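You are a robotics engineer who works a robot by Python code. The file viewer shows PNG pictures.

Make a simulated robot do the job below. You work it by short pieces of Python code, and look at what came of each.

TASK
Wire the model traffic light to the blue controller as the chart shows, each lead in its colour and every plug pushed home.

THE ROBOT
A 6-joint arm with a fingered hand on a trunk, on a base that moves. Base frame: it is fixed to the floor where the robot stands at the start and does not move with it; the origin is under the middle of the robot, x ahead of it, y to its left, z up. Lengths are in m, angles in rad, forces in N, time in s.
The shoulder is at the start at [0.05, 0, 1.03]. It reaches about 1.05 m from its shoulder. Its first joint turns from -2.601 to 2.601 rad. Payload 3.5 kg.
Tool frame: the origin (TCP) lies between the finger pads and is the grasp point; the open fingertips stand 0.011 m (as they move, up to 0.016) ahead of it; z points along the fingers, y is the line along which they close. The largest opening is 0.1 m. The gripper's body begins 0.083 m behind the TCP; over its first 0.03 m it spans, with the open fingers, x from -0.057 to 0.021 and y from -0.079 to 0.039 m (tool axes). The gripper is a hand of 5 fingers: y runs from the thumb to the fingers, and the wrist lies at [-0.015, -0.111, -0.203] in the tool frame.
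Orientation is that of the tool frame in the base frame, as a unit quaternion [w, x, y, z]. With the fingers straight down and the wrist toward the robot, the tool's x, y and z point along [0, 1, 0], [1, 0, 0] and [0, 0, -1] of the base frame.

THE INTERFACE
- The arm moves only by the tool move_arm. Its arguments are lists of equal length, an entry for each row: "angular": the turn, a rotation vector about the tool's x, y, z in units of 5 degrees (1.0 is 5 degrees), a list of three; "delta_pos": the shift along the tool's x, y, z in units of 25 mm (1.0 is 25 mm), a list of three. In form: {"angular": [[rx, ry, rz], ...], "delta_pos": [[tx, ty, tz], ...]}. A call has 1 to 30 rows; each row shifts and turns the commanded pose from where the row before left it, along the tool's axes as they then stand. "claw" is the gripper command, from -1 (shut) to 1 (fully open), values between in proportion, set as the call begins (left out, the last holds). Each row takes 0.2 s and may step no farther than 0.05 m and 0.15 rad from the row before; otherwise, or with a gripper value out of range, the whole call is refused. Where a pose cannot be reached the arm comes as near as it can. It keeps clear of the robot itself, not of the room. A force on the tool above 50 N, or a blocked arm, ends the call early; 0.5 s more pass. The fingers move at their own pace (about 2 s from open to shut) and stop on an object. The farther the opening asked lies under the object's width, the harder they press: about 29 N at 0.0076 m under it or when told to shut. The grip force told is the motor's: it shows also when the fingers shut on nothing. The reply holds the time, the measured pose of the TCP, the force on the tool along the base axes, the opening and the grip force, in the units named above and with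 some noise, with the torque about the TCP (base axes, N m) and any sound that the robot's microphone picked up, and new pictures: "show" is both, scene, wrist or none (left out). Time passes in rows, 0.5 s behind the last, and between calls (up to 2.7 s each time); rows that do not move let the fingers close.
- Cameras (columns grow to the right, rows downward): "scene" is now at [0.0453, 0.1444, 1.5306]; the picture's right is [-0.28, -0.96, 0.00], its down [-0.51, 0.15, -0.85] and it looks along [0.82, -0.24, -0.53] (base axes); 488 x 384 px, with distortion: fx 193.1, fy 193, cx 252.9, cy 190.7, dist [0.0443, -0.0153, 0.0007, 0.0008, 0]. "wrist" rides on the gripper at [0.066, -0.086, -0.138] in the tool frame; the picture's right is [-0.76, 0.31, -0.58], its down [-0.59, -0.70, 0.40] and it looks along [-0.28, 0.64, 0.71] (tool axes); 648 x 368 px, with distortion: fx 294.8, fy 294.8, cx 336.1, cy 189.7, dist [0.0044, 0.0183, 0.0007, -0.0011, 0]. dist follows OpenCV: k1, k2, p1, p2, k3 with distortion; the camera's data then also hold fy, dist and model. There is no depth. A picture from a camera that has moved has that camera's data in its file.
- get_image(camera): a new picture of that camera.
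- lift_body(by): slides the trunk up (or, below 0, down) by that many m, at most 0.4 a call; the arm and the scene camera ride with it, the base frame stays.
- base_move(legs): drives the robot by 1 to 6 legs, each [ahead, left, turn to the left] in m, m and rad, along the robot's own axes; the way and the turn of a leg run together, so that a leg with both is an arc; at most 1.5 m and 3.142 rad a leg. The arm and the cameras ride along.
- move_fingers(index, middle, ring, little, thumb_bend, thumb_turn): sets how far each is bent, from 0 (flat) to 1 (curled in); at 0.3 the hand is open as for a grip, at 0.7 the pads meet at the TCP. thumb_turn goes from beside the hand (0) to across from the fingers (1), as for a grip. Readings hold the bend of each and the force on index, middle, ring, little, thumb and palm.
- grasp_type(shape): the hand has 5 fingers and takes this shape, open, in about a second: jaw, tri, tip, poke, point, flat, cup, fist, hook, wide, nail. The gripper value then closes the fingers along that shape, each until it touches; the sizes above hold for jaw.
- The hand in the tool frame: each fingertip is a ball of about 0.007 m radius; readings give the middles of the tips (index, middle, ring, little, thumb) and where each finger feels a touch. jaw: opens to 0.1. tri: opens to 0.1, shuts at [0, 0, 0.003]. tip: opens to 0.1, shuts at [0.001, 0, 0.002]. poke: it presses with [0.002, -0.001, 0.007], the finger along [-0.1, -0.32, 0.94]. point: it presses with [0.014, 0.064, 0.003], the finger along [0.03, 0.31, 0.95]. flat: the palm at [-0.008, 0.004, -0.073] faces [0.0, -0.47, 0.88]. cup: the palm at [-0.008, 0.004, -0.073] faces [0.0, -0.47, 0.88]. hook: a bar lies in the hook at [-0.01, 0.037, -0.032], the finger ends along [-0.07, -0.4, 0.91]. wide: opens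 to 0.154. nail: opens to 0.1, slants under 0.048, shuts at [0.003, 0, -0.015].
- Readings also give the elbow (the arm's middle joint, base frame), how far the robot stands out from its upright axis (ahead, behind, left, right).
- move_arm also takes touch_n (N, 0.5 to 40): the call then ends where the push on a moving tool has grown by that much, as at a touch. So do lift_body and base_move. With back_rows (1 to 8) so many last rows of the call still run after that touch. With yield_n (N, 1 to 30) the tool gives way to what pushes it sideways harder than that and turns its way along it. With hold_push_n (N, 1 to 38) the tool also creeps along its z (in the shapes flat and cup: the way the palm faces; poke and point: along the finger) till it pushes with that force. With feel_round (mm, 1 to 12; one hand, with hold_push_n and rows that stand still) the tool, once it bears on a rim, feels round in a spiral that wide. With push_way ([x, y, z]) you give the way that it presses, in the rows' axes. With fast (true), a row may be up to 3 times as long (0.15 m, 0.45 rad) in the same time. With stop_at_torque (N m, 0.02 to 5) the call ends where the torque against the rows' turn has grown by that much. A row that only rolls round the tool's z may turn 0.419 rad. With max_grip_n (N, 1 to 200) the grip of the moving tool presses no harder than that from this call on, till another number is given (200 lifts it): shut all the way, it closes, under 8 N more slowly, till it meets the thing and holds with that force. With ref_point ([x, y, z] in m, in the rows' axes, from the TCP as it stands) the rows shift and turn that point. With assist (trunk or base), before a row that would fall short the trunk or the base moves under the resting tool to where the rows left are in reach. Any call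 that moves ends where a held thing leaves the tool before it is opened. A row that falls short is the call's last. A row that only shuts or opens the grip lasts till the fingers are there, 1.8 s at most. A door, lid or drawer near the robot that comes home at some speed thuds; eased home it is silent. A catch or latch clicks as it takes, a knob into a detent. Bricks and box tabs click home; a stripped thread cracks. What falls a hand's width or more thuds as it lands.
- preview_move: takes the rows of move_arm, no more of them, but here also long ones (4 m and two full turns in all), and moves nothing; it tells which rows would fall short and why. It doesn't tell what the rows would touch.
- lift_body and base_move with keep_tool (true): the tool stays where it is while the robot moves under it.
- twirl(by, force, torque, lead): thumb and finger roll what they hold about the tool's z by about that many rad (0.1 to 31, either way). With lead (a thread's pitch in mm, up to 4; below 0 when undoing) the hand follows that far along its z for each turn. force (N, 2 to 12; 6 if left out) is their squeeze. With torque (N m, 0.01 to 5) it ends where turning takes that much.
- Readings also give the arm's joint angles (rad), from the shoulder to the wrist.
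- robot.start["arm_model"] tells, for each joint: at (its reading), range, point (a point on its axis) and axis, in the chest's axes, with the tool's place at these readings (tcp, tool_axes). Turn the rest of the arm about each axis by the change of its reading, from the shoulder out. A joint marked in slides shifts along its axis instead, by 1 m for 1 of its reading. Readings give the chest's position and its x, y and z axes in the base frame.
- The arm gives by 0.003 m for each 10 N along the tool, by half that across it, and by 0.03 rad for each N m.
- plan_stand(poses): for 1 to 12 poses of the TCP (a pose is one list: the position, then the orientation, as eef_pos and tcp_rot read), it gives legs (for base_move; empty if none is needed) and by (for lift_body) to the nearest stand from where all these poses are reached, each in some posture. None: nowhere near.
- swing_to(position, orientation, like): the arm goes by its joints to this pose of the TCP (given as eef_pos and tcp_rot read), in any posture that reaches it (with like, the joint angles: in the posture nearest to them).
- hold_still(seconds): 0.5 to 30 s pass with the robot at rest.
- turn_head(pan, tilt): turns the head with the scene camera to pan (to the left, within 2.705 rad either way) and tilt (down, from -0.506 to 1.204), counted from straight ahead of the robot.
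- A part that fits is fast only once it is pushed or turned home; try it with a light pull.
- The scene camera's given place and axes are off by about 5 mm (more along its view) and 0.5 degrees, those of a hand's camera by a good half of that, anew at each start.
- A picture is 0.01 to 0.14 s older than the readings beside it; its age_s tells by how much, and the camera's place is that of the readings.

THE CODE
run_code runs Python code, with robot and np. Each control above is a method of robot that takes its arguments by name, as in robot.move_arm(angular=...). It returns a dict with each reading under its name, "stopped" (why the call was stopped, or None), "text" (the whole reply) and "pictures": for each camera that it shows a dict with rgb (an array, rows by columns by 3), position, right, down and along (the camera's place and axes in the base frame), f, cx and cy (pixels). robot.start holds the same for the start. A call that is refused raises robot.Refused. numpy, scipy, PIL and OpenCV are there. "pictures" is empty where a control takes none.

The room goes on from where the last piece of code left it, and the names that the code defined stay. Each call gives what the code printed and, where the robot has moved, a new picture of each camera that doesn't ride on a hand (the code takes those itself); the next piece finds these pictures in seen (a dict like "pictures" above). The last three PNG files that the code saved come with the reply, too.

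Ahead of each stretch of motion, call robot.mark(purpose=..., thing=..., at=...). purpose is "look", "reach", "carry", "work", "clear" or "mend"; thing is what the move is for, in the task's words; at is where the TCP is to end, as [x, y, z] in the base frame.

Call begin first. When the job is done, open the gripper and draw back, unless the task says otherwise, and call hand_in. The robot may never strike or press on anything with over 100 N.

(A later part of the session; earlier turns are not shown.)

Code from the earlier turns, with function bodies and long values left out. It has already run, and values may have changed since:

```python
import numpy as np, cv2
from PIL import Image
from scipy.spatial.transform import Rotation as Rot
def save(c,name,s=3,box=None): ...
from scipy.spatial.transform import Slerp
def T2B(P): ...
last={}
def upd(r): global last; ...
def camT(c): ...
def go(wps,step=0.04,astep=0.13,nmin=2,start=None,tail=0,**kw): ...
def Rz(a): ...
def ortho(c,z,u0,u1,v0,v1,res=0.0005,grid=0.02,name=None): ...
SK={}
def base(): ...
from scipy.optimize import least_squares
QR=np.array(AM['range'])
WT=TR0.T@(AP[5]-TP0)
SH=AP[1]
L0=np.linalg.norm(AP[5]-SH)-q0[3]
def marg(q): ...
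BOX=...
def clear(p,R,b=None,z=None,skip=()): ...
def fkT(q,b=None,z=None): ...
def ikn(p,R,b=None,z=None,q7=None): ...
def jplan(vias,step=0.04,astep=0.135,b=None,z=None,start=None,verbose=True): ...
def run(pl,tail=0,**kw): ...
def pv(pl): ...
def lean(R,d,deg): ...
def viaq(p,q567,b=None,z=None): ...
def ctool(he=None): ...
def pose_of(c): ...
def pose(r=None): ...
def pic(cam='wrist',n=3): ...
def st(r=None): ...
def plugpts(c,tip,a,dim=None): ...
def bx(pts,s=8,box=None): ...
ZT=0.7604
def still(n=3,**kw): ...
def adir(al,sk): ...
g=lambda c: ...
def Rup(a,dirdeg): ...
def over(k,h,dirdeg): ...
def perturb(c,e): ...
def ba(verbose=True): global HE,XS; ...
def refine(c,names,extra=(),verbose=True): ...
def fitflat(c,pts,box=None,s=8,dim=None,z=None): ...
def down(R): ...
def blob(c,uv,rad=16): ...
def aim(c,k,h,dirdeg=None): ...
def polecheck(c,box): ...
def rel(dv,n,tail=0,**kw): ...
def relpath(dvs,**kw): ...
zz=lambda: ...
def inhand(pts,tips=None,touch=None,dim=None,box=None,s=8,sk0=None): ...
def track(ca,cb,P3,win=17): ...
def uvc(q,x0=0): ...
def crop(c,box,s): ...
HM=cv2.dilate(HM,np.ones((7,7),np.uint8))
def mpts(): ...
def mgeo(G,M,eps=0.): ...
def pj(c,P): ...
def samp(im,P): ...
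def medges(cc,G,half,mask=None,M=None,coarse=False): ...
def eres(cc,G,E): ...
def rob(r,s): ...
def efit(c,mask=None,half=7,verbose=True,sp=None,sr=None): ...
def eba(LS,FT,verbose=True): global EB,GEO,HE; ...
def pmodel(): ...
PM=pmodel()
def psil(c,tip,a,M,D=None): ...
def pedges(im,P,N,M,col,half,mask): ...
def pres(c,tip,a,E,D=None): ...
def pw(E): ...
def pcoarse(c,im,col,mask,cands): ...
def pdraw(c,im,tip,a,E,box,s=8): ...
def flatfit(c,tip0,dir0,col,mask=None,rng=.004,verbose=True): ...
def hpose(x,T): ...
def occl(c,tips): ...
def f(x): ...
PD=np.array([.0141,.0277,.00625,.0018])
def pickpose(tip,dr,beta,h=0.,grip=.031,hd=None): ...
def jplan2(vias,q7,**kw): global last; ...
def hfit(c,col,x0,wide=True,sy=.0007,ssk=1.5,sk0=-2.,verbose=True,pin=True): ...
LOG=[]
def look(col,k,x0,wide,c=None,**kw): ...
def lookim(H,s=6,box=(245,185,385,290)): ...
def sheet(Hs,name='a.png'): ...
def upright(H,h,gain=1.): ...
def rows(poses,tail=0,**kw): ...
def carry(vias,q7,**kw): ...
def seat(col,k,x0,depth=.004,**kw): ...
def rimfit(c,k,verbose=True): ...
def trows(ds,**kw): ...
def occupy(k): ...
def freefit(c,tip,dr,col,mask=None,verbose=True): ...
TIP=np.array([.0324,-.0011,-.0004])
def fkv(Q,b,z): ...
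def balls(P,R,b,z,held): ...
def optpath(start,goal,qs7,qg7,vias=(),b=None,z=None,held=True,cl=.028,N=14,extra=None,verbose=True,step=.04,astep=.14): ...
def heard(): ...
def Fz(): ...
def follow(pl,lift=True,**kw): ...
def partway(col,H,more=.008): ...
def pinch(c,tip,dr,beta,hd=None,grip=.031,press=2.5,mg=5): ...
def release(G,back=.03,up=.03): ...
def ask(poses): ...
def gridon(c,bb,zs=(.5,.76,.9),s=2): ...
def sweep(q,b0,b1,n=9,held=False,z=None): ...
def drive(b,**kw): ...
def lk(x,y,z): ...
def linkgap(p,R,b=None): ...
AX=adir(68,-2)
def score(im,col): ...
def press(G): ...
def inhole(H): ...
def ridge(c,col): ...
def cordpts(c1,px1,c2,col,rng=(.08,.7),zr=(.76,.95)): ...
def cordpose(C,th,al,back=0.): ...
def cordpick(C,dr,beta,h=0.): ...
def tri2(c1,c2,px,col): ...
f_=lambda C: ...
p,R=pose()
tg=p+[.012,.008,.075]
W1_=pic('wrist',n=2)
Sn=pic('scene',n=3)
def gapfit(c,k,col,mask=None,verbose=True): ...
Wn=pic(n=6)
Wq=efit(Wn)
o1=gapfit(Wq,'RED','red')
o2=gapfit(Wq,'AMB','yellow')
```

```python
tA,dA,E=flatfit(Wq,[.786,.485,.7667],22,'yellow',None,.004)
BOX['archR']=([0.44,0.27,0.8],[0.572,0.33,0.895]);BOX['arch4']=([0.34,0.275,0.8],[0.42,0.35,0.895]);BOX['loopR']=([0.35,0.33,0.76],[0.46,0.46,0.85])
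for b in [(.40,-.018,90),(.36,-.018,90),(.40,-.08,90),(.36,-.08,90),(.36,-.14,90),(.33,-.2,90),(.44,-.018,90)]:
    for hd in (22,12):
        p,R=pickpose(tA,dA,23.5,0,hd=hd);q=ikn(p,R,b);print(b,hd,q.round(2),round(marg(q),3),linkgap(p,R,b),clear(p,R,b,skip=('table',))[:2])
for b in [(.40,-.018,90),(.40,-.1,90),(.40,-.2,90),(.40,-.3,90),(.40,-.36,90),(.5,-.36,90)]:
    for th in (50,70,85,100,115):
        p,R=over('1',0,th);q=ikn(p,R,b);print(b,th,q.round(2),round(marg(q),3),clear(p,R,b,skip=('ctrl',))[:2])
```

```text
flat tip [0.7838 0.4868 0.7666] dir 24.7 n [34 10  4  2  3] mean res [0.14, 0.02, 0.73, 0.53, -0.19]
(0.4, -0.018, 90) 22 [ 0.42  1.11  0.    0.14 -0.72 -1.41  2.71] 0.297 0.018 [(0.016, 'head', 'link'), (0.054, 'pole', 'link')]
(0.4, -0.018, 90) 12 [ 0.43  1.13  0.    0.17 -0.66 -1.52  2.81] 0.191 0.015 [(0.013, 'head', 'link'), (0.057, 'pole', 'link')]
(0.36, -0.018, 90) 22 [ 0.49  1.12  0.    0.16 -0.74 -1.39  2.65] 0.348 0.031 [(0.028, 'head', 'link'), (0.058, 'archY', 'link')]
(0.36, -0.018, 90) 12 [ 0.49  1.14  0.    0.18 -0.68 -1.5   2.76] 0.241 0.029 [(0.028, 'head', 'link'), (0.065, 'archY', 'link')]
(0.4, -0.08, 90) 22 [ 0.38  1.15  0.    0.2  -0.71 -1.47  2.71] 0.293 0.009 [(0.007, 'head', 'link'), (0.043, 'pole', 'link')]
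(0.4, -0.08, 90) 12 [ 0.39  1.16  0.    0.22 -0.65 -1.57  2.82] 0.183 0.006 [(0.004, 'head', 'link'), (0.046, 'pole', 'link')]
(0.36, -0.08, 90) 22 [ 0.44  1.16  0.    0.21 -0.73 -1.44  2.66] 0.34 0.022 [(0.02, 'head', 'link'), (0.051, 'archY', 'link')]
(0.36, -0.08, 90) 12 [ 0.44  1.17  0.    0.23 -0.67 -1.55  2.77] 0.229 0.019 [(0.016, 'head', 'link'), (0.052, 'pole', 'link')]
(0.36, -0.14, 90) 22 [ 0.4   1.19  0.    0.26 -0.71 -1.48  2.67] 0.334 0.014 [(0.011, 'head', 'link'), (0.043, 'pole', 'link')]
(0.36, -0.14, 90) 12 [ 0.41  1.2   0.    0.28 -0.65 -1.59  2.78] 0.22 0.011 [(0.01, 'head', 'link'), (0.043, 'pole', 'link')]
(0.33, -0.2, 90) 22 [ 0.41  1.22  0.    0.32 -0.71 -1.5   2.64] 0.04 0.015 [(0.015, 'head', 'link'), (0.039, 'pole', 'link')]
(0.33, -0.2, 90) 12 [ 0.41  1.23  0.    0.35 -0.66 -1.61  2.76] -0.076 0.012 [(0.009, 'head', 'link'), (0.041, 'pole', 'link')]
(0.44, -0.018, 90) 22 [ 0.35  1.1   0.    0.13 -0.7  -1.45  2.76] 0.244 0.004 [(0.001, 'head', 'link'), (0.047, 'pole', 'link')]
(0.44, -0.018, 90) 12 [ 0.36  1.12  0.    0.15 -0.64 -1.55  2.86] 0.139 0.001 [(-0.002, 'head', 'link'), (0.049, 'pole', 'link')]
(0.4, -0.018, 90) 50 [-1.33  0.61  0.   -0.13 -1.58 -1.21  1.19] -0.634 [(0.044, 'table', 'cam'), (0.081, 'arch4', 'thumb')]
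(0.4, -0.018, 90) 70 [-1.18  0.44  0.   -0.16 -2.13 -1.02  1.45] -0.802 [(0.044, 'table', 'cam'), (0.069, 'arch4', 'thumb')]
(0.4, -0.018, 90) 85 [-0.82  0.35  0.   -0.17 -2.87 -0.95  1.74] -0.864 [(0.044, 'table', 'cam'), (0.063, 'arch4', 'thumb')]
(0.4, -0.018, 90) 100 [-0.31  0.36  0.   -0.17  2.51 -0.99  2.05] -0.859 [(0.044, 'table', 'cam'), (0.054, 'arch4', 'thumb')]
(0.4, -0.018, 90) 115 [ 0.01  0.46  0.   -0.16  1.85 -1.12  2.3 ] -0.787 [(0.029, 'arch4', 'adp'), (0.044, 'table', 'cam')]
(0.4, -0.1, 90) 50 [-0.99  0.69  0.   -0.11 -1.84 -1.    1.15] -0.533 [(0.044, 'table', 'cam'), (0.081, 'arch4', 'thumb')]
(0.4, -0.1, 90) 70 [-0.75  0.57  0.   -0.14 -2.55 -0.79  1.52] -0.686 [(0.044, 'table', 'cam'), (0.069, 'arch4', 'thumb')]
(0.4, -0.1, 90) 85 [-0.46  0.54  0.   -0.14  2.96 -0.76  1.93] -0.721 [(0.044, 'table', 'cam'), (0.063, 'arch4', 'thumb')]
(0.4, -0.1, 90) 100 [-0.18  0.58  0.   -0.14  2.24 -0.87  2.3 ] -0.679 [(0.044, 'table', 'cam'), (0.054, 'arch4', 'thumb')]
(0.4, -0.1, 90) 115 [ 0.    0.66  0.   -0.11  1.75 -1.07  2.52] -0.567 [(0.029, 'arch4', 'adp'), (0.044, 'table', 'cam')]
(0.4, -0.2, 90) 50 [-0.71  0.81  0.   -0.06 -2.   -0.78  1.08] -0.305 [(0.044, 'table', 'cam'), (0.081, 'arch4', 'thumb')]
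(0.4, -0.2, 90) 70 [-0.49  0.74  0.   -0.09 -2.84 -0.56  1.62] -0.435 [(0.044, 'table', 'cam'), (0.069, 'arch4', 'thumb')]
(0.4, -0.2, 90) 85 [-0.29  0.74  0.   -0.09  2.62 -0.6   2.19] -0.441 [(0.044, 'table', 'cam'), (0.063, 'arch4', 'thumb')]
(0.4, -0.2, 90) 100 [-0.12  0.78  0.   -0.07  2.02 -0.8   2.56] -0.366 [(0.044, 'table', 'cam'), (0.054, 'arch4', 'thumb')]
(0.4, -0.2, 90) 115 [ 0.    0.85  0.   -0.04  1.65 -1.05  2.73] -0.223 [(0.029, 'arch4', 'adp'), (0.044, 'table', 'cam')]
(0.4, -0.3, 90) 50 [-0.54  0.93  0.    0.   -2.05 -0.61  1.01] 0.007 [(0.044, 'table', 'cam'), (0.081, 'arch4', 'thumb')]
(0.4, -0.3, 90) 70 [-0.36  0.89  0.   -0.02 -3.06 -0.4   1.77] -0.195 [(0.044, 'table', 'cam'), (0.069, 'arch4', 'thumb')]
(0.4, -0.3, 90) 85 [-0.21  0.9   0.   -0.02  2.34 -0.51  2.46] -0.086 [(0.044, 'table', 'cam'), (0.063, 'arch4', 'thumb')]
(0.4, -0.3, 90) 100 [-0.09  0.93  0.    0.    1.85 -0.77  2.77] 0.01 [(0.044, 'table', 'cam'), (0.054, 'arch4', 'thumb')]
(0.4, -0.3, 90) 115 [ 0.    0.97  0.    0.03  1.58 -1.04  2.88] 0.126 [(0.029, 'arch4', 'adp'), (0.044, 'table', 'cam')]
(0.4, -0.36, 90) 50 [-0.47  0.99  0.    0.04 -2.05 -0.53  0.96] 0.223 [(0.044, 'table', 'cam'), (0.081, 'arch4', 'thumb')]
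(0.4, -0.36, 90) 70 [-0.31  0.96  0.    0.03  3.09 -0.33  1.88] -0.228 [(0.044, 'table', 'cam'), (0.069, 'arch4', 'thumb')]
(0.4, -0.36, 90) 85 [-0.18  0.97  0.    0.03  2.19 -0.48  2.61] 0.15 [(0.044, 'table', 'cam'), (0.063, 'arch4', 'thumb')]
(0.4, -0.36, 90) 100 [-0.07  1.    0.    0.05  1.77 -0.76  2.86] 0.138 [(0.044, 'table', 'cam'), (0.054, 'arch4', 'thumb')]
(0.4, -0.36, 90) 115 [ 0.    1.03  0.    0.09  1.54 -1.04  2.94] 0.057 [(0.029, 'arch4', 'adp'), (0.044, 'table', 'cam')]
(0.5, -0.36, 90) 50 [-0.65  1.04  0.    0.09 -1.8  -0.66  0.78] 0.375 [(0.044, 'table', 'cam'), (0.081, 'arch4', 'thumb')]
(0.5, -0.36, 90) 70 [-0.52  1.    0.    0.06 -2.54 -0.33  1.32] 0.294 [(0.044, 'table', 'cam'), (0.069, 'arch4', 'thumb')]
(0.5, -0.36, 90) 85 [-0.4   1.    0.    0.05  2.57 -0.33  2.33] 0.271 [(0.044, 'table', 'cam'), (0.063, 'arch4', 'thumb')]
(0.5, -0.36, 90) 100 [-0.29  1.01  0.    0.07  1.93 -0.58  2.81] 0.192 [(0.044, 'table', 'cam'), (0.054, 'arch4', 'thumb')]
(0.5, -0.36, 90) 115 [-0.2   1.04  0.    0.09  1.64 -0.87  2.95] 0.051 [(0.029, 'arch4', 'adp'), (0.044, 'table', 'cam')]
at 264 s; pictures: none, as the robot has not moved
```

```python
bY=(.40,-.018,90);b1=(.42,-.335,90)
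for q567 in [(.28,-1.42,2.85),(.6,-1.3,2.85),(.9,-1.2,2.85),(.3,-1.1,2.8),(0,-1.3,2.7),(.9,-1.5,2.85),(1.2,-1.2,2.85)]:
  for P_ in [(.36,.53,.94),(.32,.56,.95)]:
    v_=viaq(np.array(P_),q567,bY);q=ikn(v_[0],v_[1],bY,None,2.8);print(q567,P_,q.round(2),'tip',(v_[0]+v_[1]@TIP).round(3),'ax',(v_[1]@AX).round(2),'wrist',(v_[0]+v_[1]@WT).round(2),clear(v_[0],v_[1],bY)[:2])
for th in(90,100,108):
    p,R=over('1',0,th);print(th,ikn(p,R,b1).round(2),(p+R@WT).round(2),clear(p,R,b1,skip=('ctrl',))[:3])
```

```text
(0.28, -1.42, 2.85) (0.36, 0.53, 0.94) [ 0.03  1.46  0.   -0.03  0.28 -1.42  2.85] tip [0.391 0.538 0.933] ax [ 0.74  0.47 -0.47] wrist [0.41 0.48 1.16] [(0.08, 'loopR', 'idx'), (0.092, 'curt', 'thumb')]
(0.28, -1.42, 2.85) (0.32, 0.56, 0.95) [-0.04  1.48  0.    0.    0.28 -1.42  2.85] tip [0.35  0.57  0.943] ax [ 0.7   0.54 -0.46] wrist [0.38 0.51 1.17] [(0.063, 'curt', 'thumb'), (0.098, 'loopR', 'idx')]
(0.6, -1.3, 2.85) (0.36, 0.53, 0.94) [ 0.15  1.39  0.   -0.05  0.6  -1.3   2.85] tip [0.388 0.532 0.924] ax [ 0.66  0.36 -0.66] wrist [0.46 0.45 1.13] [(0.072, 'loopR', 'idx'), (0.099, 'curt', 'thumb')]
(0.6, -1.3, 2.85) (0.32, 0.56, 0.95) [ 0.07  1.42  0.   -0.02  0.6  -1.3   2.85] tip [0.348 0.565 0.934] ax [ 0.63  0.43 -0.65] wrist [0.43 0.48 1.14] [(0.068, 'curt', 'thumb'), (0.091, 'loopR', 'idx')]
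(0.9, -1.2, 2.85) (0.36, 0.53, 0.94) [ 0.23  1.29  0.   -0.06  0.9  -1.2   2.85] tip [0.383 0.527 0.917] ax [ 0.52  0.25 -0.82] wrist [0.49 0.42 1.1 ] [(0.071, 'loopR', 'idx'), (0.094, 'head', 'link')]
(0.9, -1.2, 2.85) (0.32, 0.56, 0.95) [ 0.14  1.33  0.   -0.04  0.9  -1.2   2.85] tip [0.343 0.56  0.927] ax [ 0.5   0.33 -0.8 ] wrist [0.46 0.46 1.1 ] [(0.074, 'curt', 'thumb'), (0.094, 'loopR', 'idx')]
(0.3, -1.1, 2.8) (0.36, 0.53, 0.94) [ 0.02  1.4   0.   -0.08  0.3  -1.1   2.8 ] tip [0.391 0.538 0.935] ax [ 0.77  0.55 -0.33] wrist [0.41 0.43 1.14] [(0.066, 'loopR', 'idx'), (0.104, 'curt', 'thumb')]
(0.3, -1.1, 2.8) (0.32, 0.56, 0.95) [-0.05  1.42  0.   -0.05  0.3  -1.1   2.8 ] tip [0.35  0.571 0.945] ax [ 0.72  0.61 -0.32] wrist [0.38 0.45 1.15] [(0.074, 'curt', 'thumb'), (0.087, 'loopR', 'idx')]
(0, -1.3, 2.7) (0.36, 0.53, 0.94) [-0.08  1.46  0.   -0.05  0.   -1.3   2.7 ] tip [0.388 0.546 0.943] ax [ 0.68  0.72 -0.18] wrist [0.37 0.46 1.16] [(0.082, 'loopR', 'idx'), (0.098, 'curt', 'thumb')]
(0, -1.3, 2.7) (0.32, 0.56, 0.95) [-0.15  1.48  0.   -0.02  0.   -1.3   2.7 ] tip [0.347 0.578 0.954] ax [ 0.62  0.77 -0.16] wrist [0.33 0.48 1.17] [(0.07, 'curt', 'thumb'), (0.102, 'loopR', 'idx')]
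(0.9, -1.5, 2.85) (0.36, 0.53, 0.94) [ 0.27  1.32  0.   -0.01  0.9  -1.5   2.85] tip [0.381 0.528 0.915] ax [ 0.39  0.22 -0.89] wrist [0.52 0.47 1.09] [(0.08, 'loopR', 'idx'), (0.086, 'head', 'link')]
(0.9, -1.5, 2.85) (0.32, 0.56, 0.95) [ 0.18  1.35  0.    0.02  0.9  -1.5   2.85] tip [0.341 0.561 0.925] ax [ 0.37  0.28 -0.88] wrist [0.49 0.51 1.1 ] [(0.064, 'curt', 'thumb'), (0.098, 'loopR', 'idx')]
(1.2, -1.2, 2.85) (0.36, 0.53, 0.94) [ 0.3   1.19  0.   -0.06  1.2  -1.2   2.85] tip [0.374 0.524 0.912] ax [ 0.29  0.16 -0.94] wrist [0.51 0.4  1.05] [(0.06, 'head', 'link'), (0.07, 'archY', 'cam')]
(1.2, -1.2, 2.85) (0.32, 0.56, 0.95) [ 0.2   1.23  0.   -0.04  1.2  -1.2   2.85] tip [0.335 0.556 0.921] ax [ 0.28  0.23 -0.93] wrist [0.48 0.44 1.06] [(0.079, 'curt', 'thumb'), (0.096, 'head', 'link')]
90 [-0.2   0.95  0.    0.02  2.12 -0.54  2.65] [0.34 0.11 0.92] [(0.044, 'table', 'cam'), (0.06, 'arch4', 'thumb'), (0.062, 'plug4', 'thumb')]
100 [-0.13  0.97  0.    0.03  1.84 -0.72  2.81] [0.37 0.13 0.92] [(0.044, 'table', 'cam'), (0.054, 'arch4', 'thumb'), (0.055, 'plug4', 'thumb')]
108 [-0.08  0.99  0.    0.05  1.69 -0.87  2.88] [0.39 0.15 0.92] [(0.043, 'arch4', 'adp'), (0.044, 'table', 'cam'), (0.051, 'plug4', 'thumb')]
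at 264 s; pictures: none, as the robot has not moved
```

```python
pP,RP=pickpose(tA,dA,23.5,.013,hd=21);print(ikn(pP,RP,bY).round(2),linkgap(pP-[0,0,.013],RP,bY),pP+RP@WT)
wM=np.array([.585,.502,1.16]);pM=wM-RP@WT
print(pM,ikn(pM,RP).round(2),ikn(pM,RP,bY).round(2),clear(pM,RP)[:3],clear(pM,RP,bY)[:3])
pl1=optpath(pose(),(pM,RP),last['joint angles'][6],2.7,held=False,cl=.04,verbose=2)
pl2=optpath((pM,RP),(pP,RP),2.7,2.7,b=bY,held=False,cl=.03,verbose=2,step=.035)
```

```text
[ 0.42  1.13  0.    0.14 -0.72 -1.44  2.7 ] 0.018 [0.6307 0.5444 0.9471]
[0.7132 0.4322 0.9799] [ 0.21  1.51  0.    0.31 -0.67 -1.86  2.63] [ 0.37  1.47  0.    0.03 -0.71 -1.73  2.52] [(0.049, 'head', 'palm'), (0.081, 'pole', 'lit'), (0.102, 'archY', 'lit')] [(0.049, 'head', 'palm'), (0.081, 'pole', 'lit'), (0.102, 'archY', 'lit')]
opt rows 10 margin 0.12 clear [('head', 0.04, 6)]
   [0.497 0.361 0.974] [ 0.14  0.8  -0.59] [0.39 0.42 1.17] [-0.04  1.52  0.2  -0.6  -1.87  1.67]
   [0.531 0.38  0.977] [ 0.31  0.81 -0.5 ] [0.42 0.44 1.17] [-0.    1.52  0.22 -0.63 -1.88  1.82]
   [0.576 0.405 0.98 ] [ 0.52  0.77 -0.37] [0.46 0.46 1.17] [ 0.05  1.52  0.25 -0.65 -1.88  2.03]
   [0.623 0.423 0.982] [ 0.71  0.67 -0.23] [0.5  0.49 1.17] [ 0.11  1.52  0.28 -0.66 -1.89  2.25]
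   [0.674 0.43  0.981] [ 0.85  0.53 -0.08] [0.55 0.5  1.16] [ 0.16  1.51  0.29 -0.67 -1.87  2.46]
   [0.713 0.432 0.98 ] [0.92 0.39 0.03] [0.58 0.5  1.16] [ 0.21  1.51  0.31 -0.67 -1.86  2.63]
opt rows 8 margin 0.141 clear [('table', 0.014, 8), ('pole', 0.06, 8), ('head', 0.015, 8)]
   [0.713 0.432 0.98 ] [0.92 0.39 0.03] [0.58 0.5  1.16] [ 0.37  1.47  0.03 -0.71 -1.73  2.52]
   [0.716 0.446 0.933] [0.92 0.39 0.03] [0.59 0.52 1.11] [ 0.36  1.38  0.05 -0.71 -1.67  2.58]
   [0.719 0.463 0.87 ] [0.92 0.4  0.05] [0.59 0.54 1.04] [ 0.35  1.27  0.08 -0.72 -1.59  2.66]
   [0.73  0.476 0.807] [0.92 0.4  0.05] [0.59 0.55 0.98] [ 0.36  1.18  0.12 -0.74 -1.52  2.72]
   [0.759 0.475 0.767] [0.92 0.39 0.03] [0.63 0.54 0.95] [ 0.42  1.13  0.14 -0.72 -1.44  2.7 ]
at 264 s; pictures: none, as the robot has not moved
```

```python
robot.mark(purpose='reach',thing='free plug of the yellow lead',at=T2B(pP).tolist())
r=follow(pl1,lift=False,claw=-.55);st();t0=last['t']
drive(bY,keep_tool=True);print('took',last['t']-t0);print(pose()[0],last['fingertips'])
Wn=pic(n=3);save(Wn,'a.png',2)
```

```text
stop None t 266.3 p [0.7134 0.433  0.9782] rd [ 2.2 -0.4  0.8] F [-0.2 -0.8  0.1] w 0.0225 gf 0.0 ff [0.0, 0.1, 0.0, 0.0, 0.0, 0.0] q [0.216, 1.508, 0.0, 0.307, -0.672, -1.857, 2.623]
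stop None t 272.7 p [0.7127 0.4307 0.9805] rd [ 1.5  1.5 -1.5] F [ 0.3 -0.1  0.7] w 0.0226 gf 0.1 ff [0.0, 0.0, 0.0, 0.0, 0.1, 0.1] q [0.384, 1.475, 0.0, 0.031, -0.71, -1.723, 2.512]
base [ 0.396  -0.0204 89.8398] 1.2076
took 6.399999999999977
[0.7127 0.4307 0.9805] [[0.0032, 0.0182, -0.0143], [-0.009, -0.0123, -0.0325], [-0.0244, -0.0169, -0.0407], [-0.0329, -0.0158, -0.0484], [0.0024, -0.019, -0.0152]]
at 273 s; pictures: scene, a.png
```

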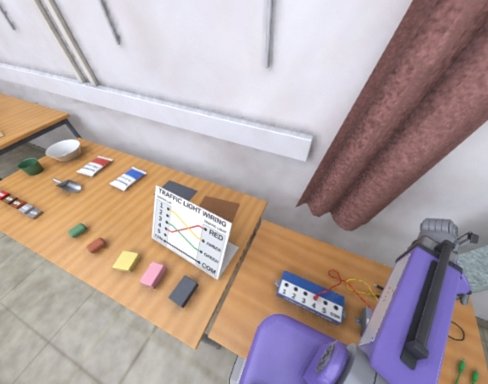

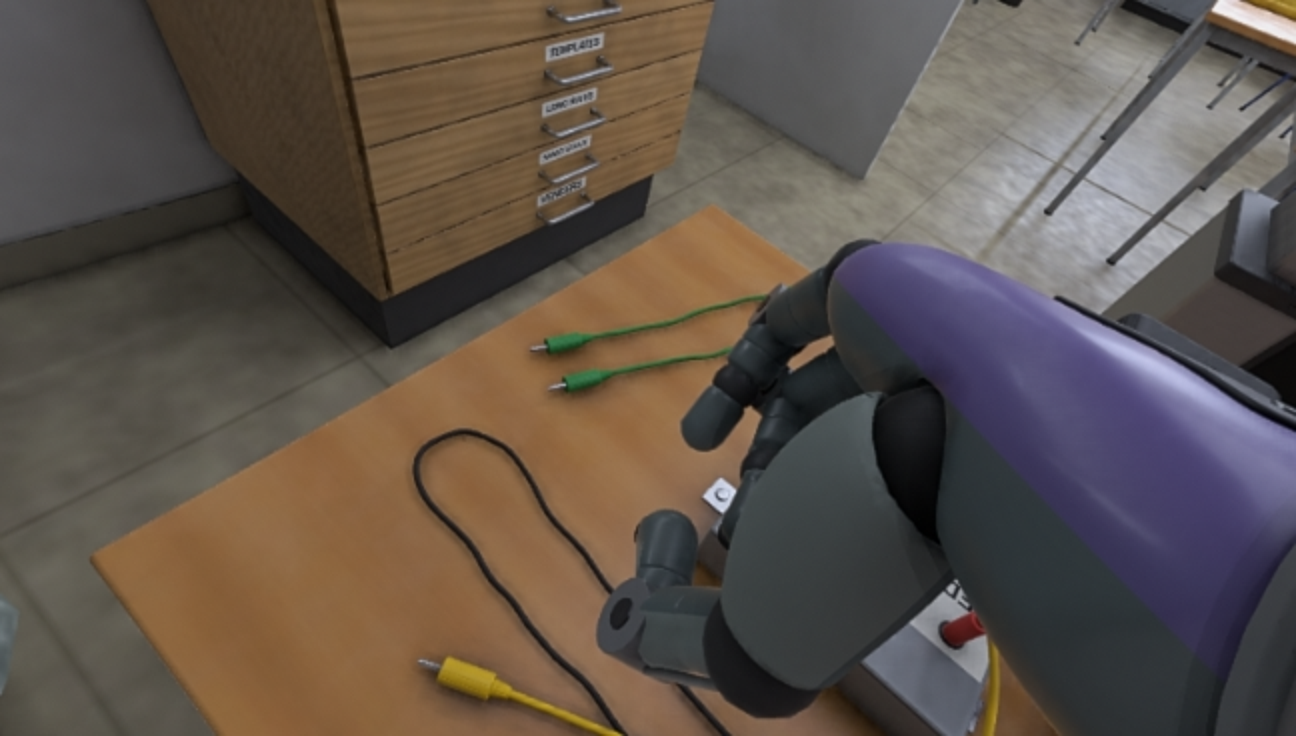

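```python
Wq=efit(Wn);tA,dA,E=flatfit(Wq,tA,dA,'yellow',None,.005)
Image.fromarray(pdraw(Wq,Wq['rgb'],tA,Rz(dA)@[1.,0,0],E,(195,315,285,365),10)).save('a.png')
tG=[flatfit(Wq,t0_,68,'green',None,.008) for t0_ in([.868,.309,.7667],[.905,.294,.7667])]
for H in LOG: print(H['k'],H['c'].get('t'),(H['x'][:3]*1000).round(1),H['x'][3:].round(1),H.get('off',np.zeros(3)).round(4),H.get('gap'))
pP,RP=pickpose(tA,dA,23.5,.013,hd=dA-3);print(ikn(pP,RP).round(2),linkgap(pP-[0,0,.013],RP),pP+RP@WT)
pl2=optpath(pose(),(pP,RP),last['joint angles'][6],2.7,held=False,cl=.022,verbose=2,step=.035)
```

```text
efit n 23 inl 1.0 med 0.11 tcp shift [ 0.7  0.8 -0.4] rot [ 2.8 -2.3  0.7]
flat tip [0.7835 0.4871 0.7666] dir 24.3 n [41 10  6  7  3] mean res [0.01, -0.04, 0.12, 0.12, 0.28]
flat tip [0.8717 0.3119 0.7666] dir 65.3 n [32  9  6 14  1] mean res [-0.14, 0.04, 0.3, 0.26, 0.73]
flat tip [0.9082 0.296  0.7666] dir 65.5 n [29 10  4  9  0] mean res [-0.04, -0.0, 0.11, 0.57, None]
4 None [32.4  3.3  1.3] [70. -2.] [ 0.0007 -0.0004  0.0171] None
4 None [32.4  3.5  1.4] [70.3 -2.1] [ 0.0001 -0.0006  0.005 ] None
4 None [32.1  3.9  0.6] [69.1 -1.4] [-0.      0.0005 -0.0031] None
4 None [57.5 12.   3.2] [65.8 -1.9] [ 0.0068  0.0045 -0.0396] None
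RED None [27.7  5.   1.2] [68.  -1.2] [-0.0003  0.0051  0.0216] None
RED None [27.6  5.3  1.3] [68.5 -1.1] [-0.0007  0.0002  0.0037] None
RED None [27.3  5.3  1.2] [67.7 -2.1] [ 0.0003  0.0001 -0.0036] None
RED None [36.3  0.3 -0. ] [70.6 -1.8] [0. 0. 0.] 0.005080632167913544
AMB None [30.8  4.2  0.6] [70.7 -1.1] [0.0019 0.0014 0.0194] None
AMB None [30.8  4.5  0.8] [70.7 -1. ] [-0.0002  0.0001  0.0041] None
AMB None [30.6  4.4  1.1] [68.7 -1. ] [ 0.      0.0009 -0.0033] None
AMB None [35.8  0.1  0.2] [73.  -2.7] [0. 0. 0.] 0.0055
[ 0.42  1.14  0.    0.14 -0.72 -1.44  2.69] 0.019 [0.6299 0.5442 0.9471]
opt rows 8 margin 0.152 clear [('table', 0.014, 8), ('pole', 0.06, 8), ('head', 0.016, 8)]
   [0.713 0.431 0.98 ] [0.92 0.39 0.03] [0.58 0.5  1.16] [ 0.38  1.48  0.03 -0.71 -1.73  2.51]
   [0.717 0.444 0.934] [0.92 0.39 0.03] [0.59 0.51 1.11] [ 0.37  1.39  0.05 -0.71 -1.67  2.57]
   [0.723 0.461 0.871] [0.92 0.4  0.04] [0.59 0.53 1.05] [ 0.36  1.28  0.08 -0.72 -1.59  2.65]
   [0.733 0.474 0.808] [0.92 0.4  0.05] [0.6  0.55 0.98] [ 0.37  1.18  0.12 -0.74 -1.51  2.71]
   [0.758 0.475 0.767] [0.92 0.4  0.03] [0.63 0.54 0.95] [ 0.42  1.14  0.14 -0.72 -1.44  2.69]
at 273 s; pictures: a.png
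```

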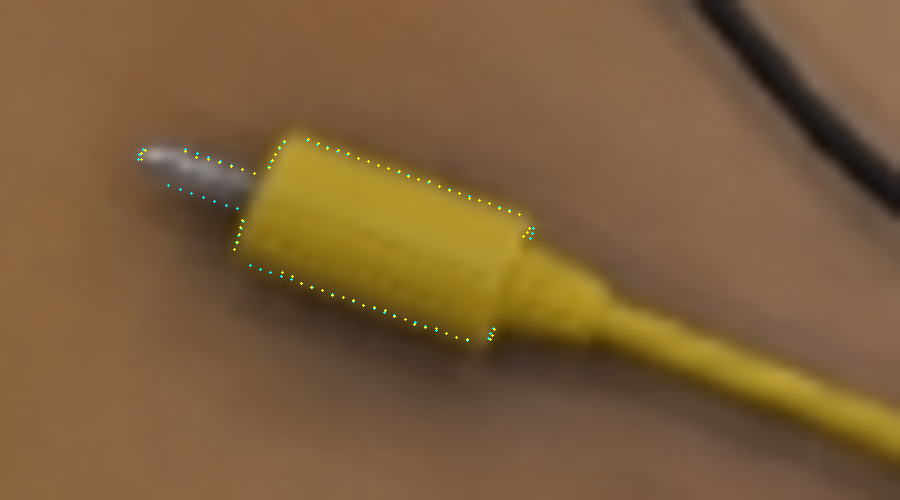

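```python
pP,RP=pickpose(tA,dA,23.5,.013)
pl2=optpath(pose(),(pP,RP),last['joint angles'][6],2.7,held=False,cl=.02,step=.035)
robot.mark(purpose='reach',thing='free plug of the yellow lead',at=T2B(pP-[0,0,.013]).tolist())
r=follow(pl2,lift=False);st()
Wa=efit(pic(n=3));t_,d_,E=flatfit(Wa,tA,dA,'yellow',occl(Wa,Wa['tips']),.004)
Image.fromarray(pdraw(Wa,Wa['rgb'],t_,Rz(d_)@[1.,0,0],E,(245,185,385,290),8)).save('a.png');save(Wa,'b.png',2)
```

```text
opt rows 8 margin 0.152 clear [('table', 0.014, 8), ('pole', 0.058, 8), ('head', 0.017, 8)]
stop None t 274.7 p [0.7575 0.4745 0.7661] rd [1.6 2.1 0.3] F [ 0.4  0.2 -0.4] w 0.0226 gf 0.1 ff [0.0, 0.0, 0.0, 0.0, 0.1, 0.0] q [0.429, 1.133, 0.0, 0.138, -0.733, -1.398, 2.658]
efit n 67 inl 0.99 med 0.1 tcp shift [ 0.4  0.6 -0.8] rot [ 1.4 -0.9 -1.8]
flat tip [0.7827 0.4855 0.7666] dir 24.2 n [31 10  6  8  2] mean res [-0.14, -0.05, -0.24, 0.23, 0.66]
at 275 s; pictures: scene, a.png, b.png
```

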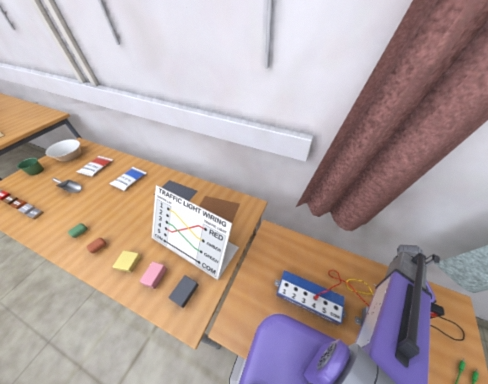

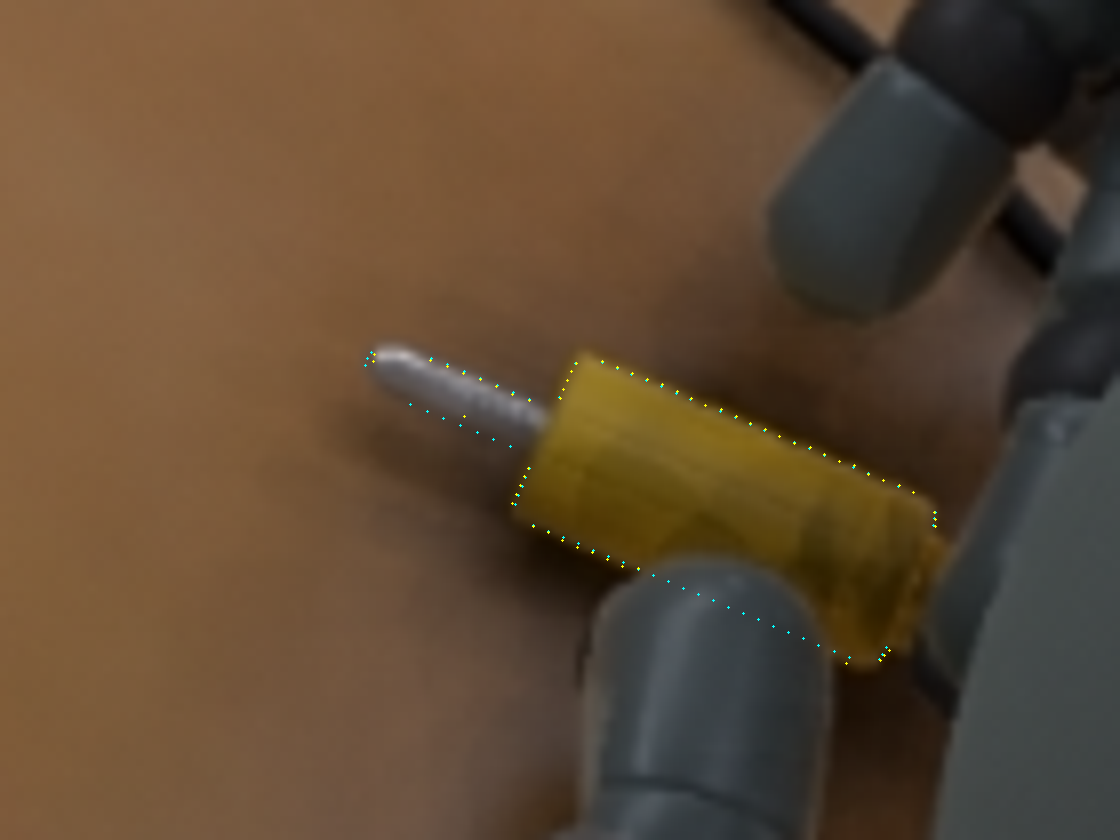

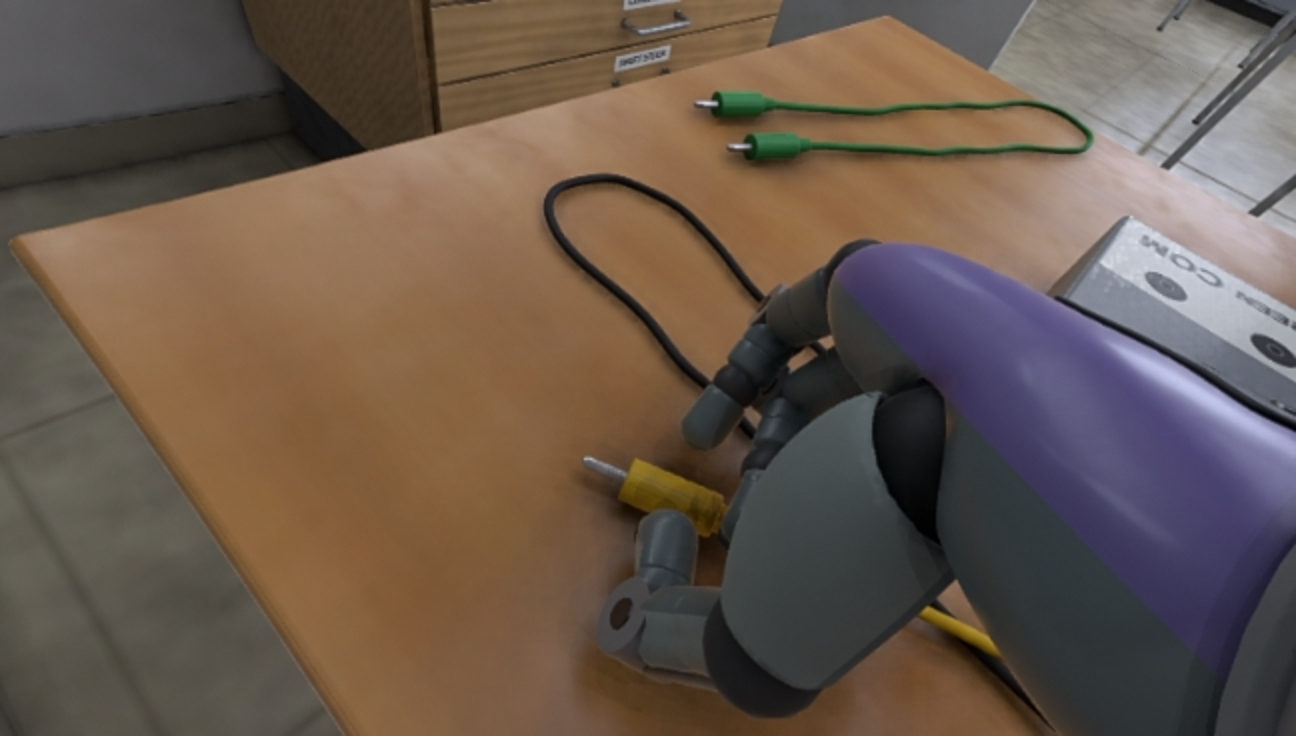

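```python
b0=base();b1=(.43,-.33,90);tg1=over('1',.017,100);print(ikn(*tg1,b1).round(2))
pS,RS=pickpose(t_,d_,23.5,.014)
def cost(x,show=False):
    q=np.r_[x[0],x[1],0,x[2],x[3:]];p,R=fkT(q,b0);q2=ikn(p,R,b1,None,2.7);tip=p+R@TIP
    a1=Rot.from_matrix(R.T@RS).magnitude();a2=Rot.from_matrix(R.T@tg1[1]).magnitude()
    mg=lambda q:np.maximum(np.array([.1,.05,0,.014,.1,.06,.08])-np.minimum(q-QR[:,0],QR[:,1]-q),0)*[1,1,0,5,1,1,1]*40
    if show: print(q.round(2),q2.round(2),'tip',tip.round(3),'ax',(R@AX).round(2),'wrist',(p+R@WT).round(2),a1,a2,clear(p,R,b0)[:3],clear(p,R,b1)[:3]);return p,R
    return np.r_[(tip-[.27,.43,.905])*[15,15,40],a1*.6,a2*1.,mg(q),mg(q2)]
s=least_squares(cost,[0,1.4,.02,.3,-1.5,2.8]);pK,RK=cost(s.x,True)
via=(np.array([.60,.47,.93]),Slerp([0,1],Rot.from_matrix([RS,RK]))(.35).as_matrix(),2.8)
xt={'cross':([.46,.36,.76],[.62,.46,.875])}
plA=optpath((pS,RS),(pK,RK),2.7,2.8,vias=[via],b=b0,extra=xt,verbose=2,step=.042)
plB=optpath((pK,RK),tg1,2.8,2.8,b=b1,verbose=2,cl=.025)
```

```text
[-0.15  1.    0.    0.02  1.83 -0.69  2.85]
[ 0.17  1.18  0.    0.01  1.1  -1.87  2.73] [ 0.06  1.33  0.    0.3   1.19 -1.83  2.92] tip [0.274 0.445 0.904] ax [-0.03  0.13 -0.99] wrist [0.48 0.48 1.02] 1.7764694409288122 1.0625254829135742 [(0.054, 'loopR', 'cam'), (0.057, 'arch4', 'idx'), (0.103, 'head', 'link')] [(0.054, 'loopR', 'cam'), (0.057, 'arch4', 'idx'), (0.087, 'head', 'link')]
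opt rows 16 margin 0.069 clear [('table', 0.013, 0), ('pole', 0.058, 0), ('head', 0.017, 0), ('arch4', 0.057, 16), ('loopR', 0.041, 13), ('cross', 0.027, 1)]
   [0.784 0.487 0.781] [0.9  0.44 0.03] [0.63 0.54 0.95] [ 0.42  1.13  0.13 -0.74 -1.4   2.66]
   [0.756 0.51  0.824] [ 0.92  0.4  -0.05] [0.62 0.56 1.01] [ 0.39  1.24  0.13 -0.6  -1.51  2.62]
   [0.719 0.505 0.871] [ 0.91  0.35 -0.24] [0.63 0.55 1.09] [ 0.43  1.36  0.1  -0.34 -1.62  2.53]
   [0.66  0.499 0.891] [ 0.84  0.29 -0.46] [0.63 0.54 1.12] [ 0.43  1.42  0.09 -0.09 -1.76  2.52]
   [0.587 0.496 0.892] [ 0.71  0.24 -0.66] [0.62 0.53 1.12] [ 0.42  1.42  0.08  0.17 -1.86  2.57]
   [0.504 0.492 0.888] [ 0.53  0.21 -0.82] [0.6  0.53 1.1 ] [ 0.39  1.37  0.07  0.44 -1.91  2.62]
   [0.42  0.48  0.889] [ 0.32  0.18 -0.93] [0.57 0.52 1.07] [ 0.33  1.31  0.05  0.69 -1.93  2.68]
   [0.336 0.461 0.896] [ 0.12  0.15 -0.98] [0.52 0.5  1.04] [ 0.25  1.24  0.03  0.92 -1.91  2.72]
   [0.274 0.445 0.904] [-0.03  0.13 -0.99] [0.48 0.48 1.02] [ 0.17  1.18  0.01  1.1  -1.87  2.73]
opt rows 18 margin 0.077 clear [('table', 0.06, 18), ('ctrl', 0.015, 18), ('plug4', 0.049, 11), ('arch4', 0.025, 7), ('loopR', 0.041, 3)]
   [0.274 0.445 0.904] [-0.03  0.13 -0.99] [0.48 0.48 1.02] [ 0.06  1.33  0.3   1.19 -1.83  2.92]
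   [0.225 0.443 0.93 ] [-0.21  0.13 -0.97] [0.45 0.46 1.  ] [ 0.02  1.3   0.29  1.4  -1.78  2.93]
   [0.159 0.44  0.965] [-0.43  0.15 -0.89] [0.39 0.44 0.98] [-0.05  1.27  0.28  1.68 -1.69  2.9 ]
   [0.096 0.435 0.999] [-0.62  0.2  -0.76] [0.33 0.41 0.96] [-0.15  1.23  0.26  1.98 -1.59  2.81]
   [0.055 0.418 1.014] [-0.74  0.28 -0.62] [0.26 0.36 0.92] [-0.25  1.16  0.24  2.28 -1.51  2.67]
   [0.067 0.371 0.989] [-0.72  0.37 -0.59] [0.25 0.26 0.89] [-0.32  1.06  0.17  2.52 -1.4   2.51]
   [0.118 0.333 0.948] [-0.57  0.32 -0.76] [0.3 0.2 0.9] [-0.26  1.02  0.1   2.42 -1.22  2.54]
   [0.166 0.316 0.905] [-0.38  0.2  -0.9 ] [0.35 0.17 0.92] [-0.17  1.02  0.06  2.17 -1.06  2.68]
   [0.204 0.299 0.858] [-0.16  0.08 -0.98] [0.37 0.15 0.94] [-0.14  1.01  0.04  1.94 -0.88  2.79]
   [0.227 0.283 0.822] [ 0.  0. -1.] [0.37 0.13 0.94] [-0.15  1.    0.02  1.83 -0.69  2.85]
at 275 s; pictures: none, as the robot has not moved
```

```python
for q in [[-.1,1.40,0,.012,.45,-1.8,2.85],[-.15,1.38,0,.012,.6,-1.7,2.9],[-.2,1.40,0,.012,.3,-1.75,2.9],[-.05,1.36,0,.012,.7,-1.8,2.85],[-.15,1.33,0,.012,.8,-1.6,2.85]]:
    q=np.array(q);pK,RK=fkT(q,b0);print(q,ikn(pK,RK,b1,None,2.8).round(2),(pK+RK@TIP).round(3),(RK@AX).round(2),(pK+RK@WT).round(2),round(Rot.from_matrix(RK.T@RS).magnitude(),2),round(Rot.from_matrix(RK.T@tg1[1]).magnitude(),2),clear(pK,RK,b0)[:2])
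    plB=optpath((pK,RK),tg1,2.8,2.8,b=b1,verbose=1,cl=.022)
```

```text
[-0.1    1.4    0.     0.012  0.45  -1.8    2.85 ] [-0.1   1.47  0.    0.32  0.46 -1.86  2.88] [0.285 0.46  0.904] [ 0.53  0.36 -0.77] [0.35 0.51 1.12] 1.03 1.58 [(0.074, 'arch4', 'idx'), (0.085, 'curt', 'wrist')]
opt rows 13 margin 0.04 clear [('table', 0.06, 13), ('ctrl', 0.015, 13), ('plug4', 0.031, 9), ('arch4', 0.022, 9), ('loopR', 0.032, 6)]
[-0.15   1.38   0.     0.012  0.6   -1.7    2.9  ] [-0.13  1.45  0.    0.32  0.6  -1.77  2.93] [0.231 0.466 0.903] [ 0.46  0.35 -0.82] [0.33 0.51 1.12] 1.16 1.46 [(0.09, 'curt', 'wrist'), (0.11, 'arch4', 'idx')]
opt rows 12 margin 0.04 clear [('table', 0.06, 12), ('ctrl', 0.015, 12), ('plug4', 0.03, 9), ('arch4', 0.022, 8), ('loopR', 0.041, 7)]
[-0.2    1.4    0.     0.012  0.3   -1.75   2.9  ] [-0.16  1.47  0.    0.32  0.29 -1.82  2.89] [0.277 0.462 0.895] [ 0.62  0.44 -0.65] [0.3  0.5  1.12] 0.86 1.71 [(0.075, 'arch4', 'idx'), (0.091, 'loopR', 'idx')]
opt rows 14 margin 0.04 clear [('table', 0.06, 14), ('ctrl', 0.015, 14), ('plug4', 0.031, 10), ('arch4', 0.022, 10), ('loopR', 0.046, 8)]
[-0.05   1.36   0.     0.012  0.7   -1.8    2.85 ] [-0.07  1.44  0.    0.32  0.72 -1.85  2.92] [0.254 0.455 0.91 ] [ 0.36  0.27 -0.89] [0.37 0.51 1.11] 1.28 1.39 [(0.087, 'curt', 'wrist'), (0.093, 'arch4', 'idx')]
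opt rows 12 margin 0.04 clear [('table', 0.06, 12), ('ctrl', 0.015, 12), ('plug4', 0.033, 9), ('arch4', 0.022, 6), ('loopR', 0.041, 7)]
[-0.15   1.33   0.     0.012  0.8   -1.6    2.85 ] [-0.13  1.42  0.    0.32  0.8  -1.67  2.91] [0.189 0.475 0.902] [ 0.31  0.35 -0.88] [0.33 0.5  1.09] 1.37 1.31 [(0.095, 'curt', 'wrist'), (0.13, 'arch4', 'palm')]
opt rows 11 margin 0.04 clear [('table', 0.06, 11), ('ctrl', 0.015, 11), ('plug4', 0.029, 8), ('arch4', 0.022, 5), ('loopR', 0.041, 6)]
at 275 s; pictures: none, as the robot has not moved
```

```python
b1=(.43,-.325,90);pK,RK=fkT(np.array([-.06,1.36,0,.012,.7,-1.72,2.85]),b0)
via=(np.array([.60,.49,.92]),Slerp([0,1],Rot.from_matrix([RS,RK]))(.35).as_matrix(),2.7)
plA=optpath((pS,RS),(pK,RK),2.7,2.85,vias=[via],b=b0,extra=xt,verbose=2,step=.044)
plB=optpath((pK,RK),tg1,2.9,2.85,b=b1,verbose=2,cl=.022)
held=lambda:.005<last['gripper_width']<.0145 and not last['stopped']
n0=len(LOG);G=None;done=False
if pinch(Wa,t_,d_,23.5,mg=4):
    robot.mark(purpose='carry',thing='yellow plug to socket 1',at=T2B(tg1[0]).tolist())
    follow(plA);st()
    if held():
        drive(b1,keep_tool=True)
        if last['gripper_width']>.005:
            follow(plB,lift=False);st()
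            if held():
                H,done=seat('yellow','1',x0=[.031,.004,.0007,69,-1.5],sk0=-1.5)
                if done and inhole(H): G=partway('yellow',H,.0085)
if len(LOG)>n0: sheet(LOG[n0:])
Wn=pic(n=2);save(Wn,'b.png',2)
```

```text
opt rows 15 margin 0.059 clear [('table', 0.013, 0), ('pole', 0.058, 0), ('head', 0.017, 0), ('archY', 0.06, 7), ('loopR', 0.051, 11), ('cross', 0.027, 1)]
   [0.784 0.487 0.781] [0.9  0.44 0.03] [0.63 0.54 0.95] [ 0.42  1.13  0.13 -0.74 -1.4   2.66]
   [0.753 0.51  0.827] [ 0.91  0.42 -0.07] [0.61 0.56 1.01] [ 0.38  1.24  0.13 -0.62 -1.54  2.59]
   [0.698 0.5   0.882] [ 0.88  0.39 -0.26] [0.6  0.56 1.09] [ 0.37  1.37  0.1  -0.41 -1.7   2.48]
   [0.619 0.486 0.901] [ 0.83  0.36 -0.42] [0.57 0.54 1.12] [ 0.32  1.42  0.07 -0.2  -1.81  2.51]
   [0.533 0.478 0.903] [ 0.76  0.34 -0.56] [0.53 0.53 1.13] [ 0.25  1.42  0.04  0.01 -1.86  2.59]
   [0.446 0.475 0.901] [ 0.66  0.33 -0.68] [0.48 0.52 1.13] [ 0.17  1.41  0.03  0.23 -1.87  2.68]
   [0.359 0.474 0.902] [ 0.54  0.32 -0.78] [0.43 0.52 1.12] [ 0.07  1.39  0.02  0.44 -1.83  2.77]
   [0.271 0.472 0.906] [ 0.41  0.31 -0.86] [0.38 0.51 1.11] [-0.03  1.37  0.01  0.65 -1.75  2.84]
opt rows 12 margin 0.073 clear [('table', 0.06, 12), ('ctrl', 0.015, 12), ('plug4', 0.029, 8), ('arch4', 0.022, 8), ('loopR', 0.043, 5)]
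   [0.248 0.472 0.907] [ 0.38  0.31 -0.87] [0.37 0.51 1.11] [-0.08  1.44  0.31  0.72 -1.77  2.92]
   [0.214 0.444 0.887] [ 0.28  0.31 -0.91] [0.37 0.46 1.07] [-0.09  1.38  0.27  0.88 -1.61  2.91]
   [0.161 0.408 0.868] [ 0.17  0.3  -0.94] [0.34 0.38 1.02] [-0.13  1.29  0.21  1.11 -1.38  2.88]
   [0.127 0.373 0.859] [ 0.08  0.26 -0.96] [0.32 0.31 0.98] [-0.19  1.2   0.16  1.35 -1.16  2.86]
   [0.146 0.337 0.855] [ 0.04  0.18 -0.98] [0.33 0.24 0.96] [-0.19  1.13  0.1   1.54 -0.97  2.86]
   [0.192 0.306 0.838] [ 0.01  0.08 -1.  ] [0.36 0.18 0.95] [-0.16  1.05  0.05  1.72 -0.82  2.85]
   [0.227 0.283 0.822] [ 0.  0. -1.] [0.37 0.13 0.94] [-0.15  0.99  0.01  1.84 -0.69  2.84]
stop None t 276.5 p [0.7563 0.4754 0.7542] rd [ 3.1 -1.3 -0.7] F [-0.1  0.1  0.9] w 0.0227 gf 0.0 ff [1.0, 0.1, 0.0, 0.1, 0.0, 0.1] q [0.428, 1.114, 0.0, 0.141, -0.738, -1.389, 2.676]
stop None t 277.0 p [0.7562 0.4755 0.7541] rd [ 3.1 -1.2 -0.7] F [0.1 0.  2.1] w 0.0224 gf 0.0 ff [2.2, 0.0, 0.0, 0.0, 0.0, 0.0] q [0.428, 1.114, 0.0, 0.141, -0.738, -1.389, 2.676]
stop None t 278.9 p [0.7562 0.4747 0.7524] rd [2.2 0.5 1.3] F [-0.8  1.2  3.6] w 0.007 gf 4.5 ff [5.6, 0.1, 0.0, 0.1, 6.6, 0.0] q [0.428, 1.112, 0.0, 0.143, -0.738, -1.388, 2.677]
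stop None t 282.8 p [0.2271 0.4679 0.9325] rd [ 3.3 -0.6 -2.2] F [ 0.  -0.7 -0.2] w 0.0061 gf 3.4 ff [3.8, 0.0, 0.0, 0.0, 3.7, 0.0] q [-0.047, 1.363, 0.0, 0.014, 0.696, -1.723, 2.848]
stop None t 289.7 p [0.2271 0.4709 0.93  ] rd [ 0.7 -0.8 -1. ] F [ 0.4 -0.3  0.4] w 0.0043 gf 3.3 ff [4.4, 0.0, 0.0, 0.1, 4.2, 0.0] q [-0.07, 1.442, 0.0, 0.316, 0.717, -1.772, 2.918]
base [ 0.432  -0.3214 90.2981] 1.2094
at 290 s; pictures: scene, b.png
```

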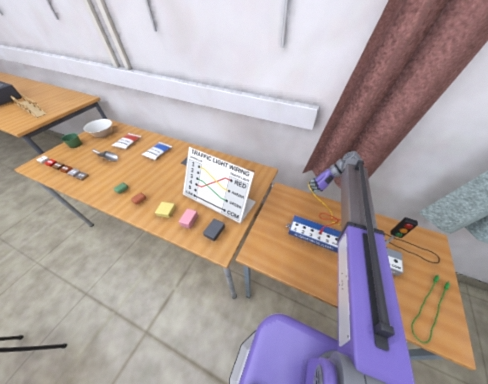

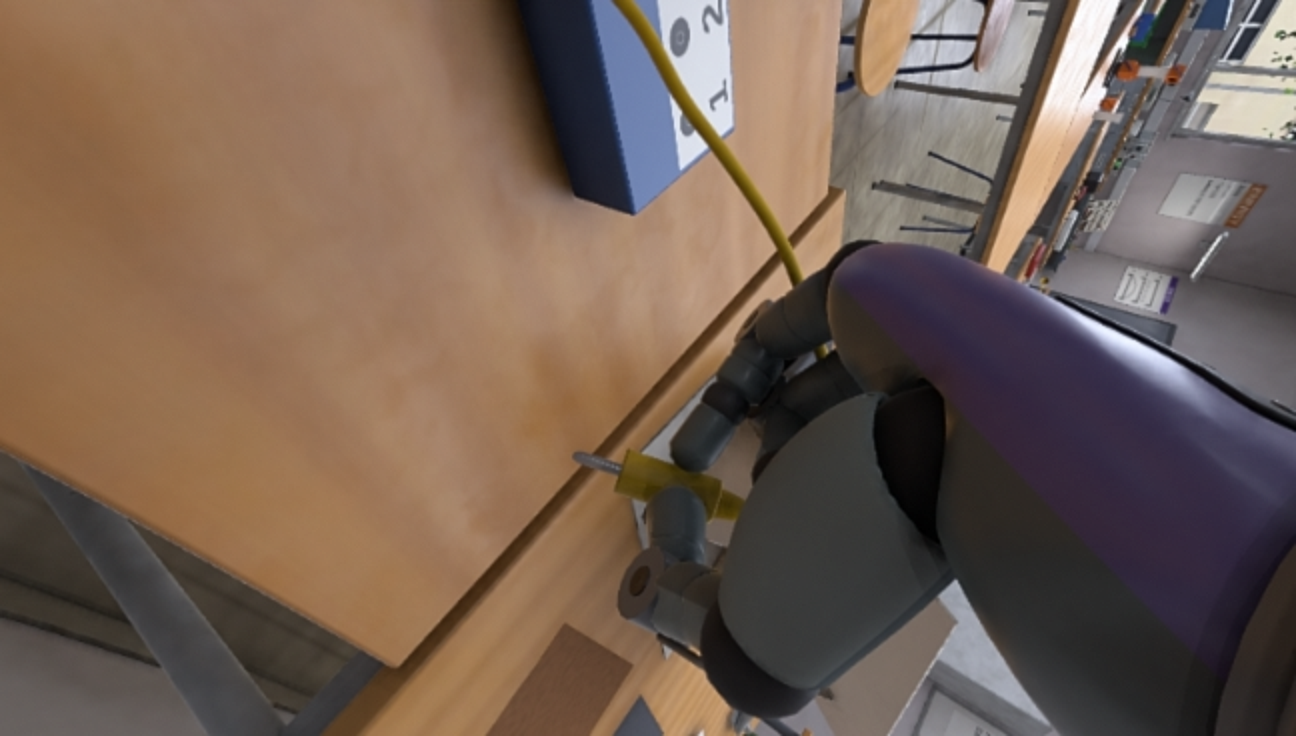

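```python
Hh=hfit(Wn,'yellow',[.031,.006,.0015,69,-1.5],True,sk0=-1.5);print(Wn['tips'][[0,4]])
Image.fromarray(pdraw(ctool(),Hh['im'],Hh['tip'],Hh['a'],Hh['E'],(265,195,385,280),9)).save('a.png')
save(camT(seen['scene']),'b.png',9,(290,150,420,260))
for H in LOG: print(H['k'],(H['x'][:3]*1000).round(1),round(np.linalg.norm(H['c']['tips'][0]-H['c']['tips'][4]),4),H['c']['tips'][[0,4]].mean(0))
```

```text
hfit tip [28.9 -1.1  6.5] grip,out,side [32.4  9.   2. ] al,sk [64.8 -3.8] n [28 10  3 14  3] res [0.13, 0.02, -0.11, 0.2, -0.17] inl 0.86
[[ 0.0039  0.0095 -0.0154]
 [ 0.0027 -0.0113 -0.0156]]
4 [32.4  3.3  1.3] 0.0216 [ 0.003  -0.0013 -0.0146]
4 [32.4  3.5  1.4] 0.0216 [ 0.003  -0.0013 -0.0146]
4 [32.1  3.9  0.6] 0.0229 [ 0.0033 -0.0007 -0.0152]
4 [57.5 12.   3.2] 0.0198 [ 0.0025 -0.001  -0.0154]
RED [27.7  5.   1.2] 0.0217 [ 0.0033 -0.0009 -0.0152]
RED [27.6  5.3  1.3] 0.0217 [ 0.0033 -0.0009 -0.0152]
RED [27.3  5.3  1.2] 0.0217 [ 0.0033 -0.0009 -0.0152]
RED [36.3  0.3 -0. ] 0.0386 [ 0.0032  0.0002 -0.0145]
AMB [30.8  4.2  0.6] 0.0225 [ 0.0036 -0.001  -0.0149]
AMB [30.8  4.5  0.8] 0.0225 [ 0.0036 -0.001  -0.0149]
AMB [30.6  4.4  1.1] 0.023 [ 0.0033 -0.0013 -0.0149]
AMB [35.8  0.1  0.2] 0.0388 [ 0.0027 -0.0009 -0.0144]
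at 290 s; pictures: a.png, b.png
```

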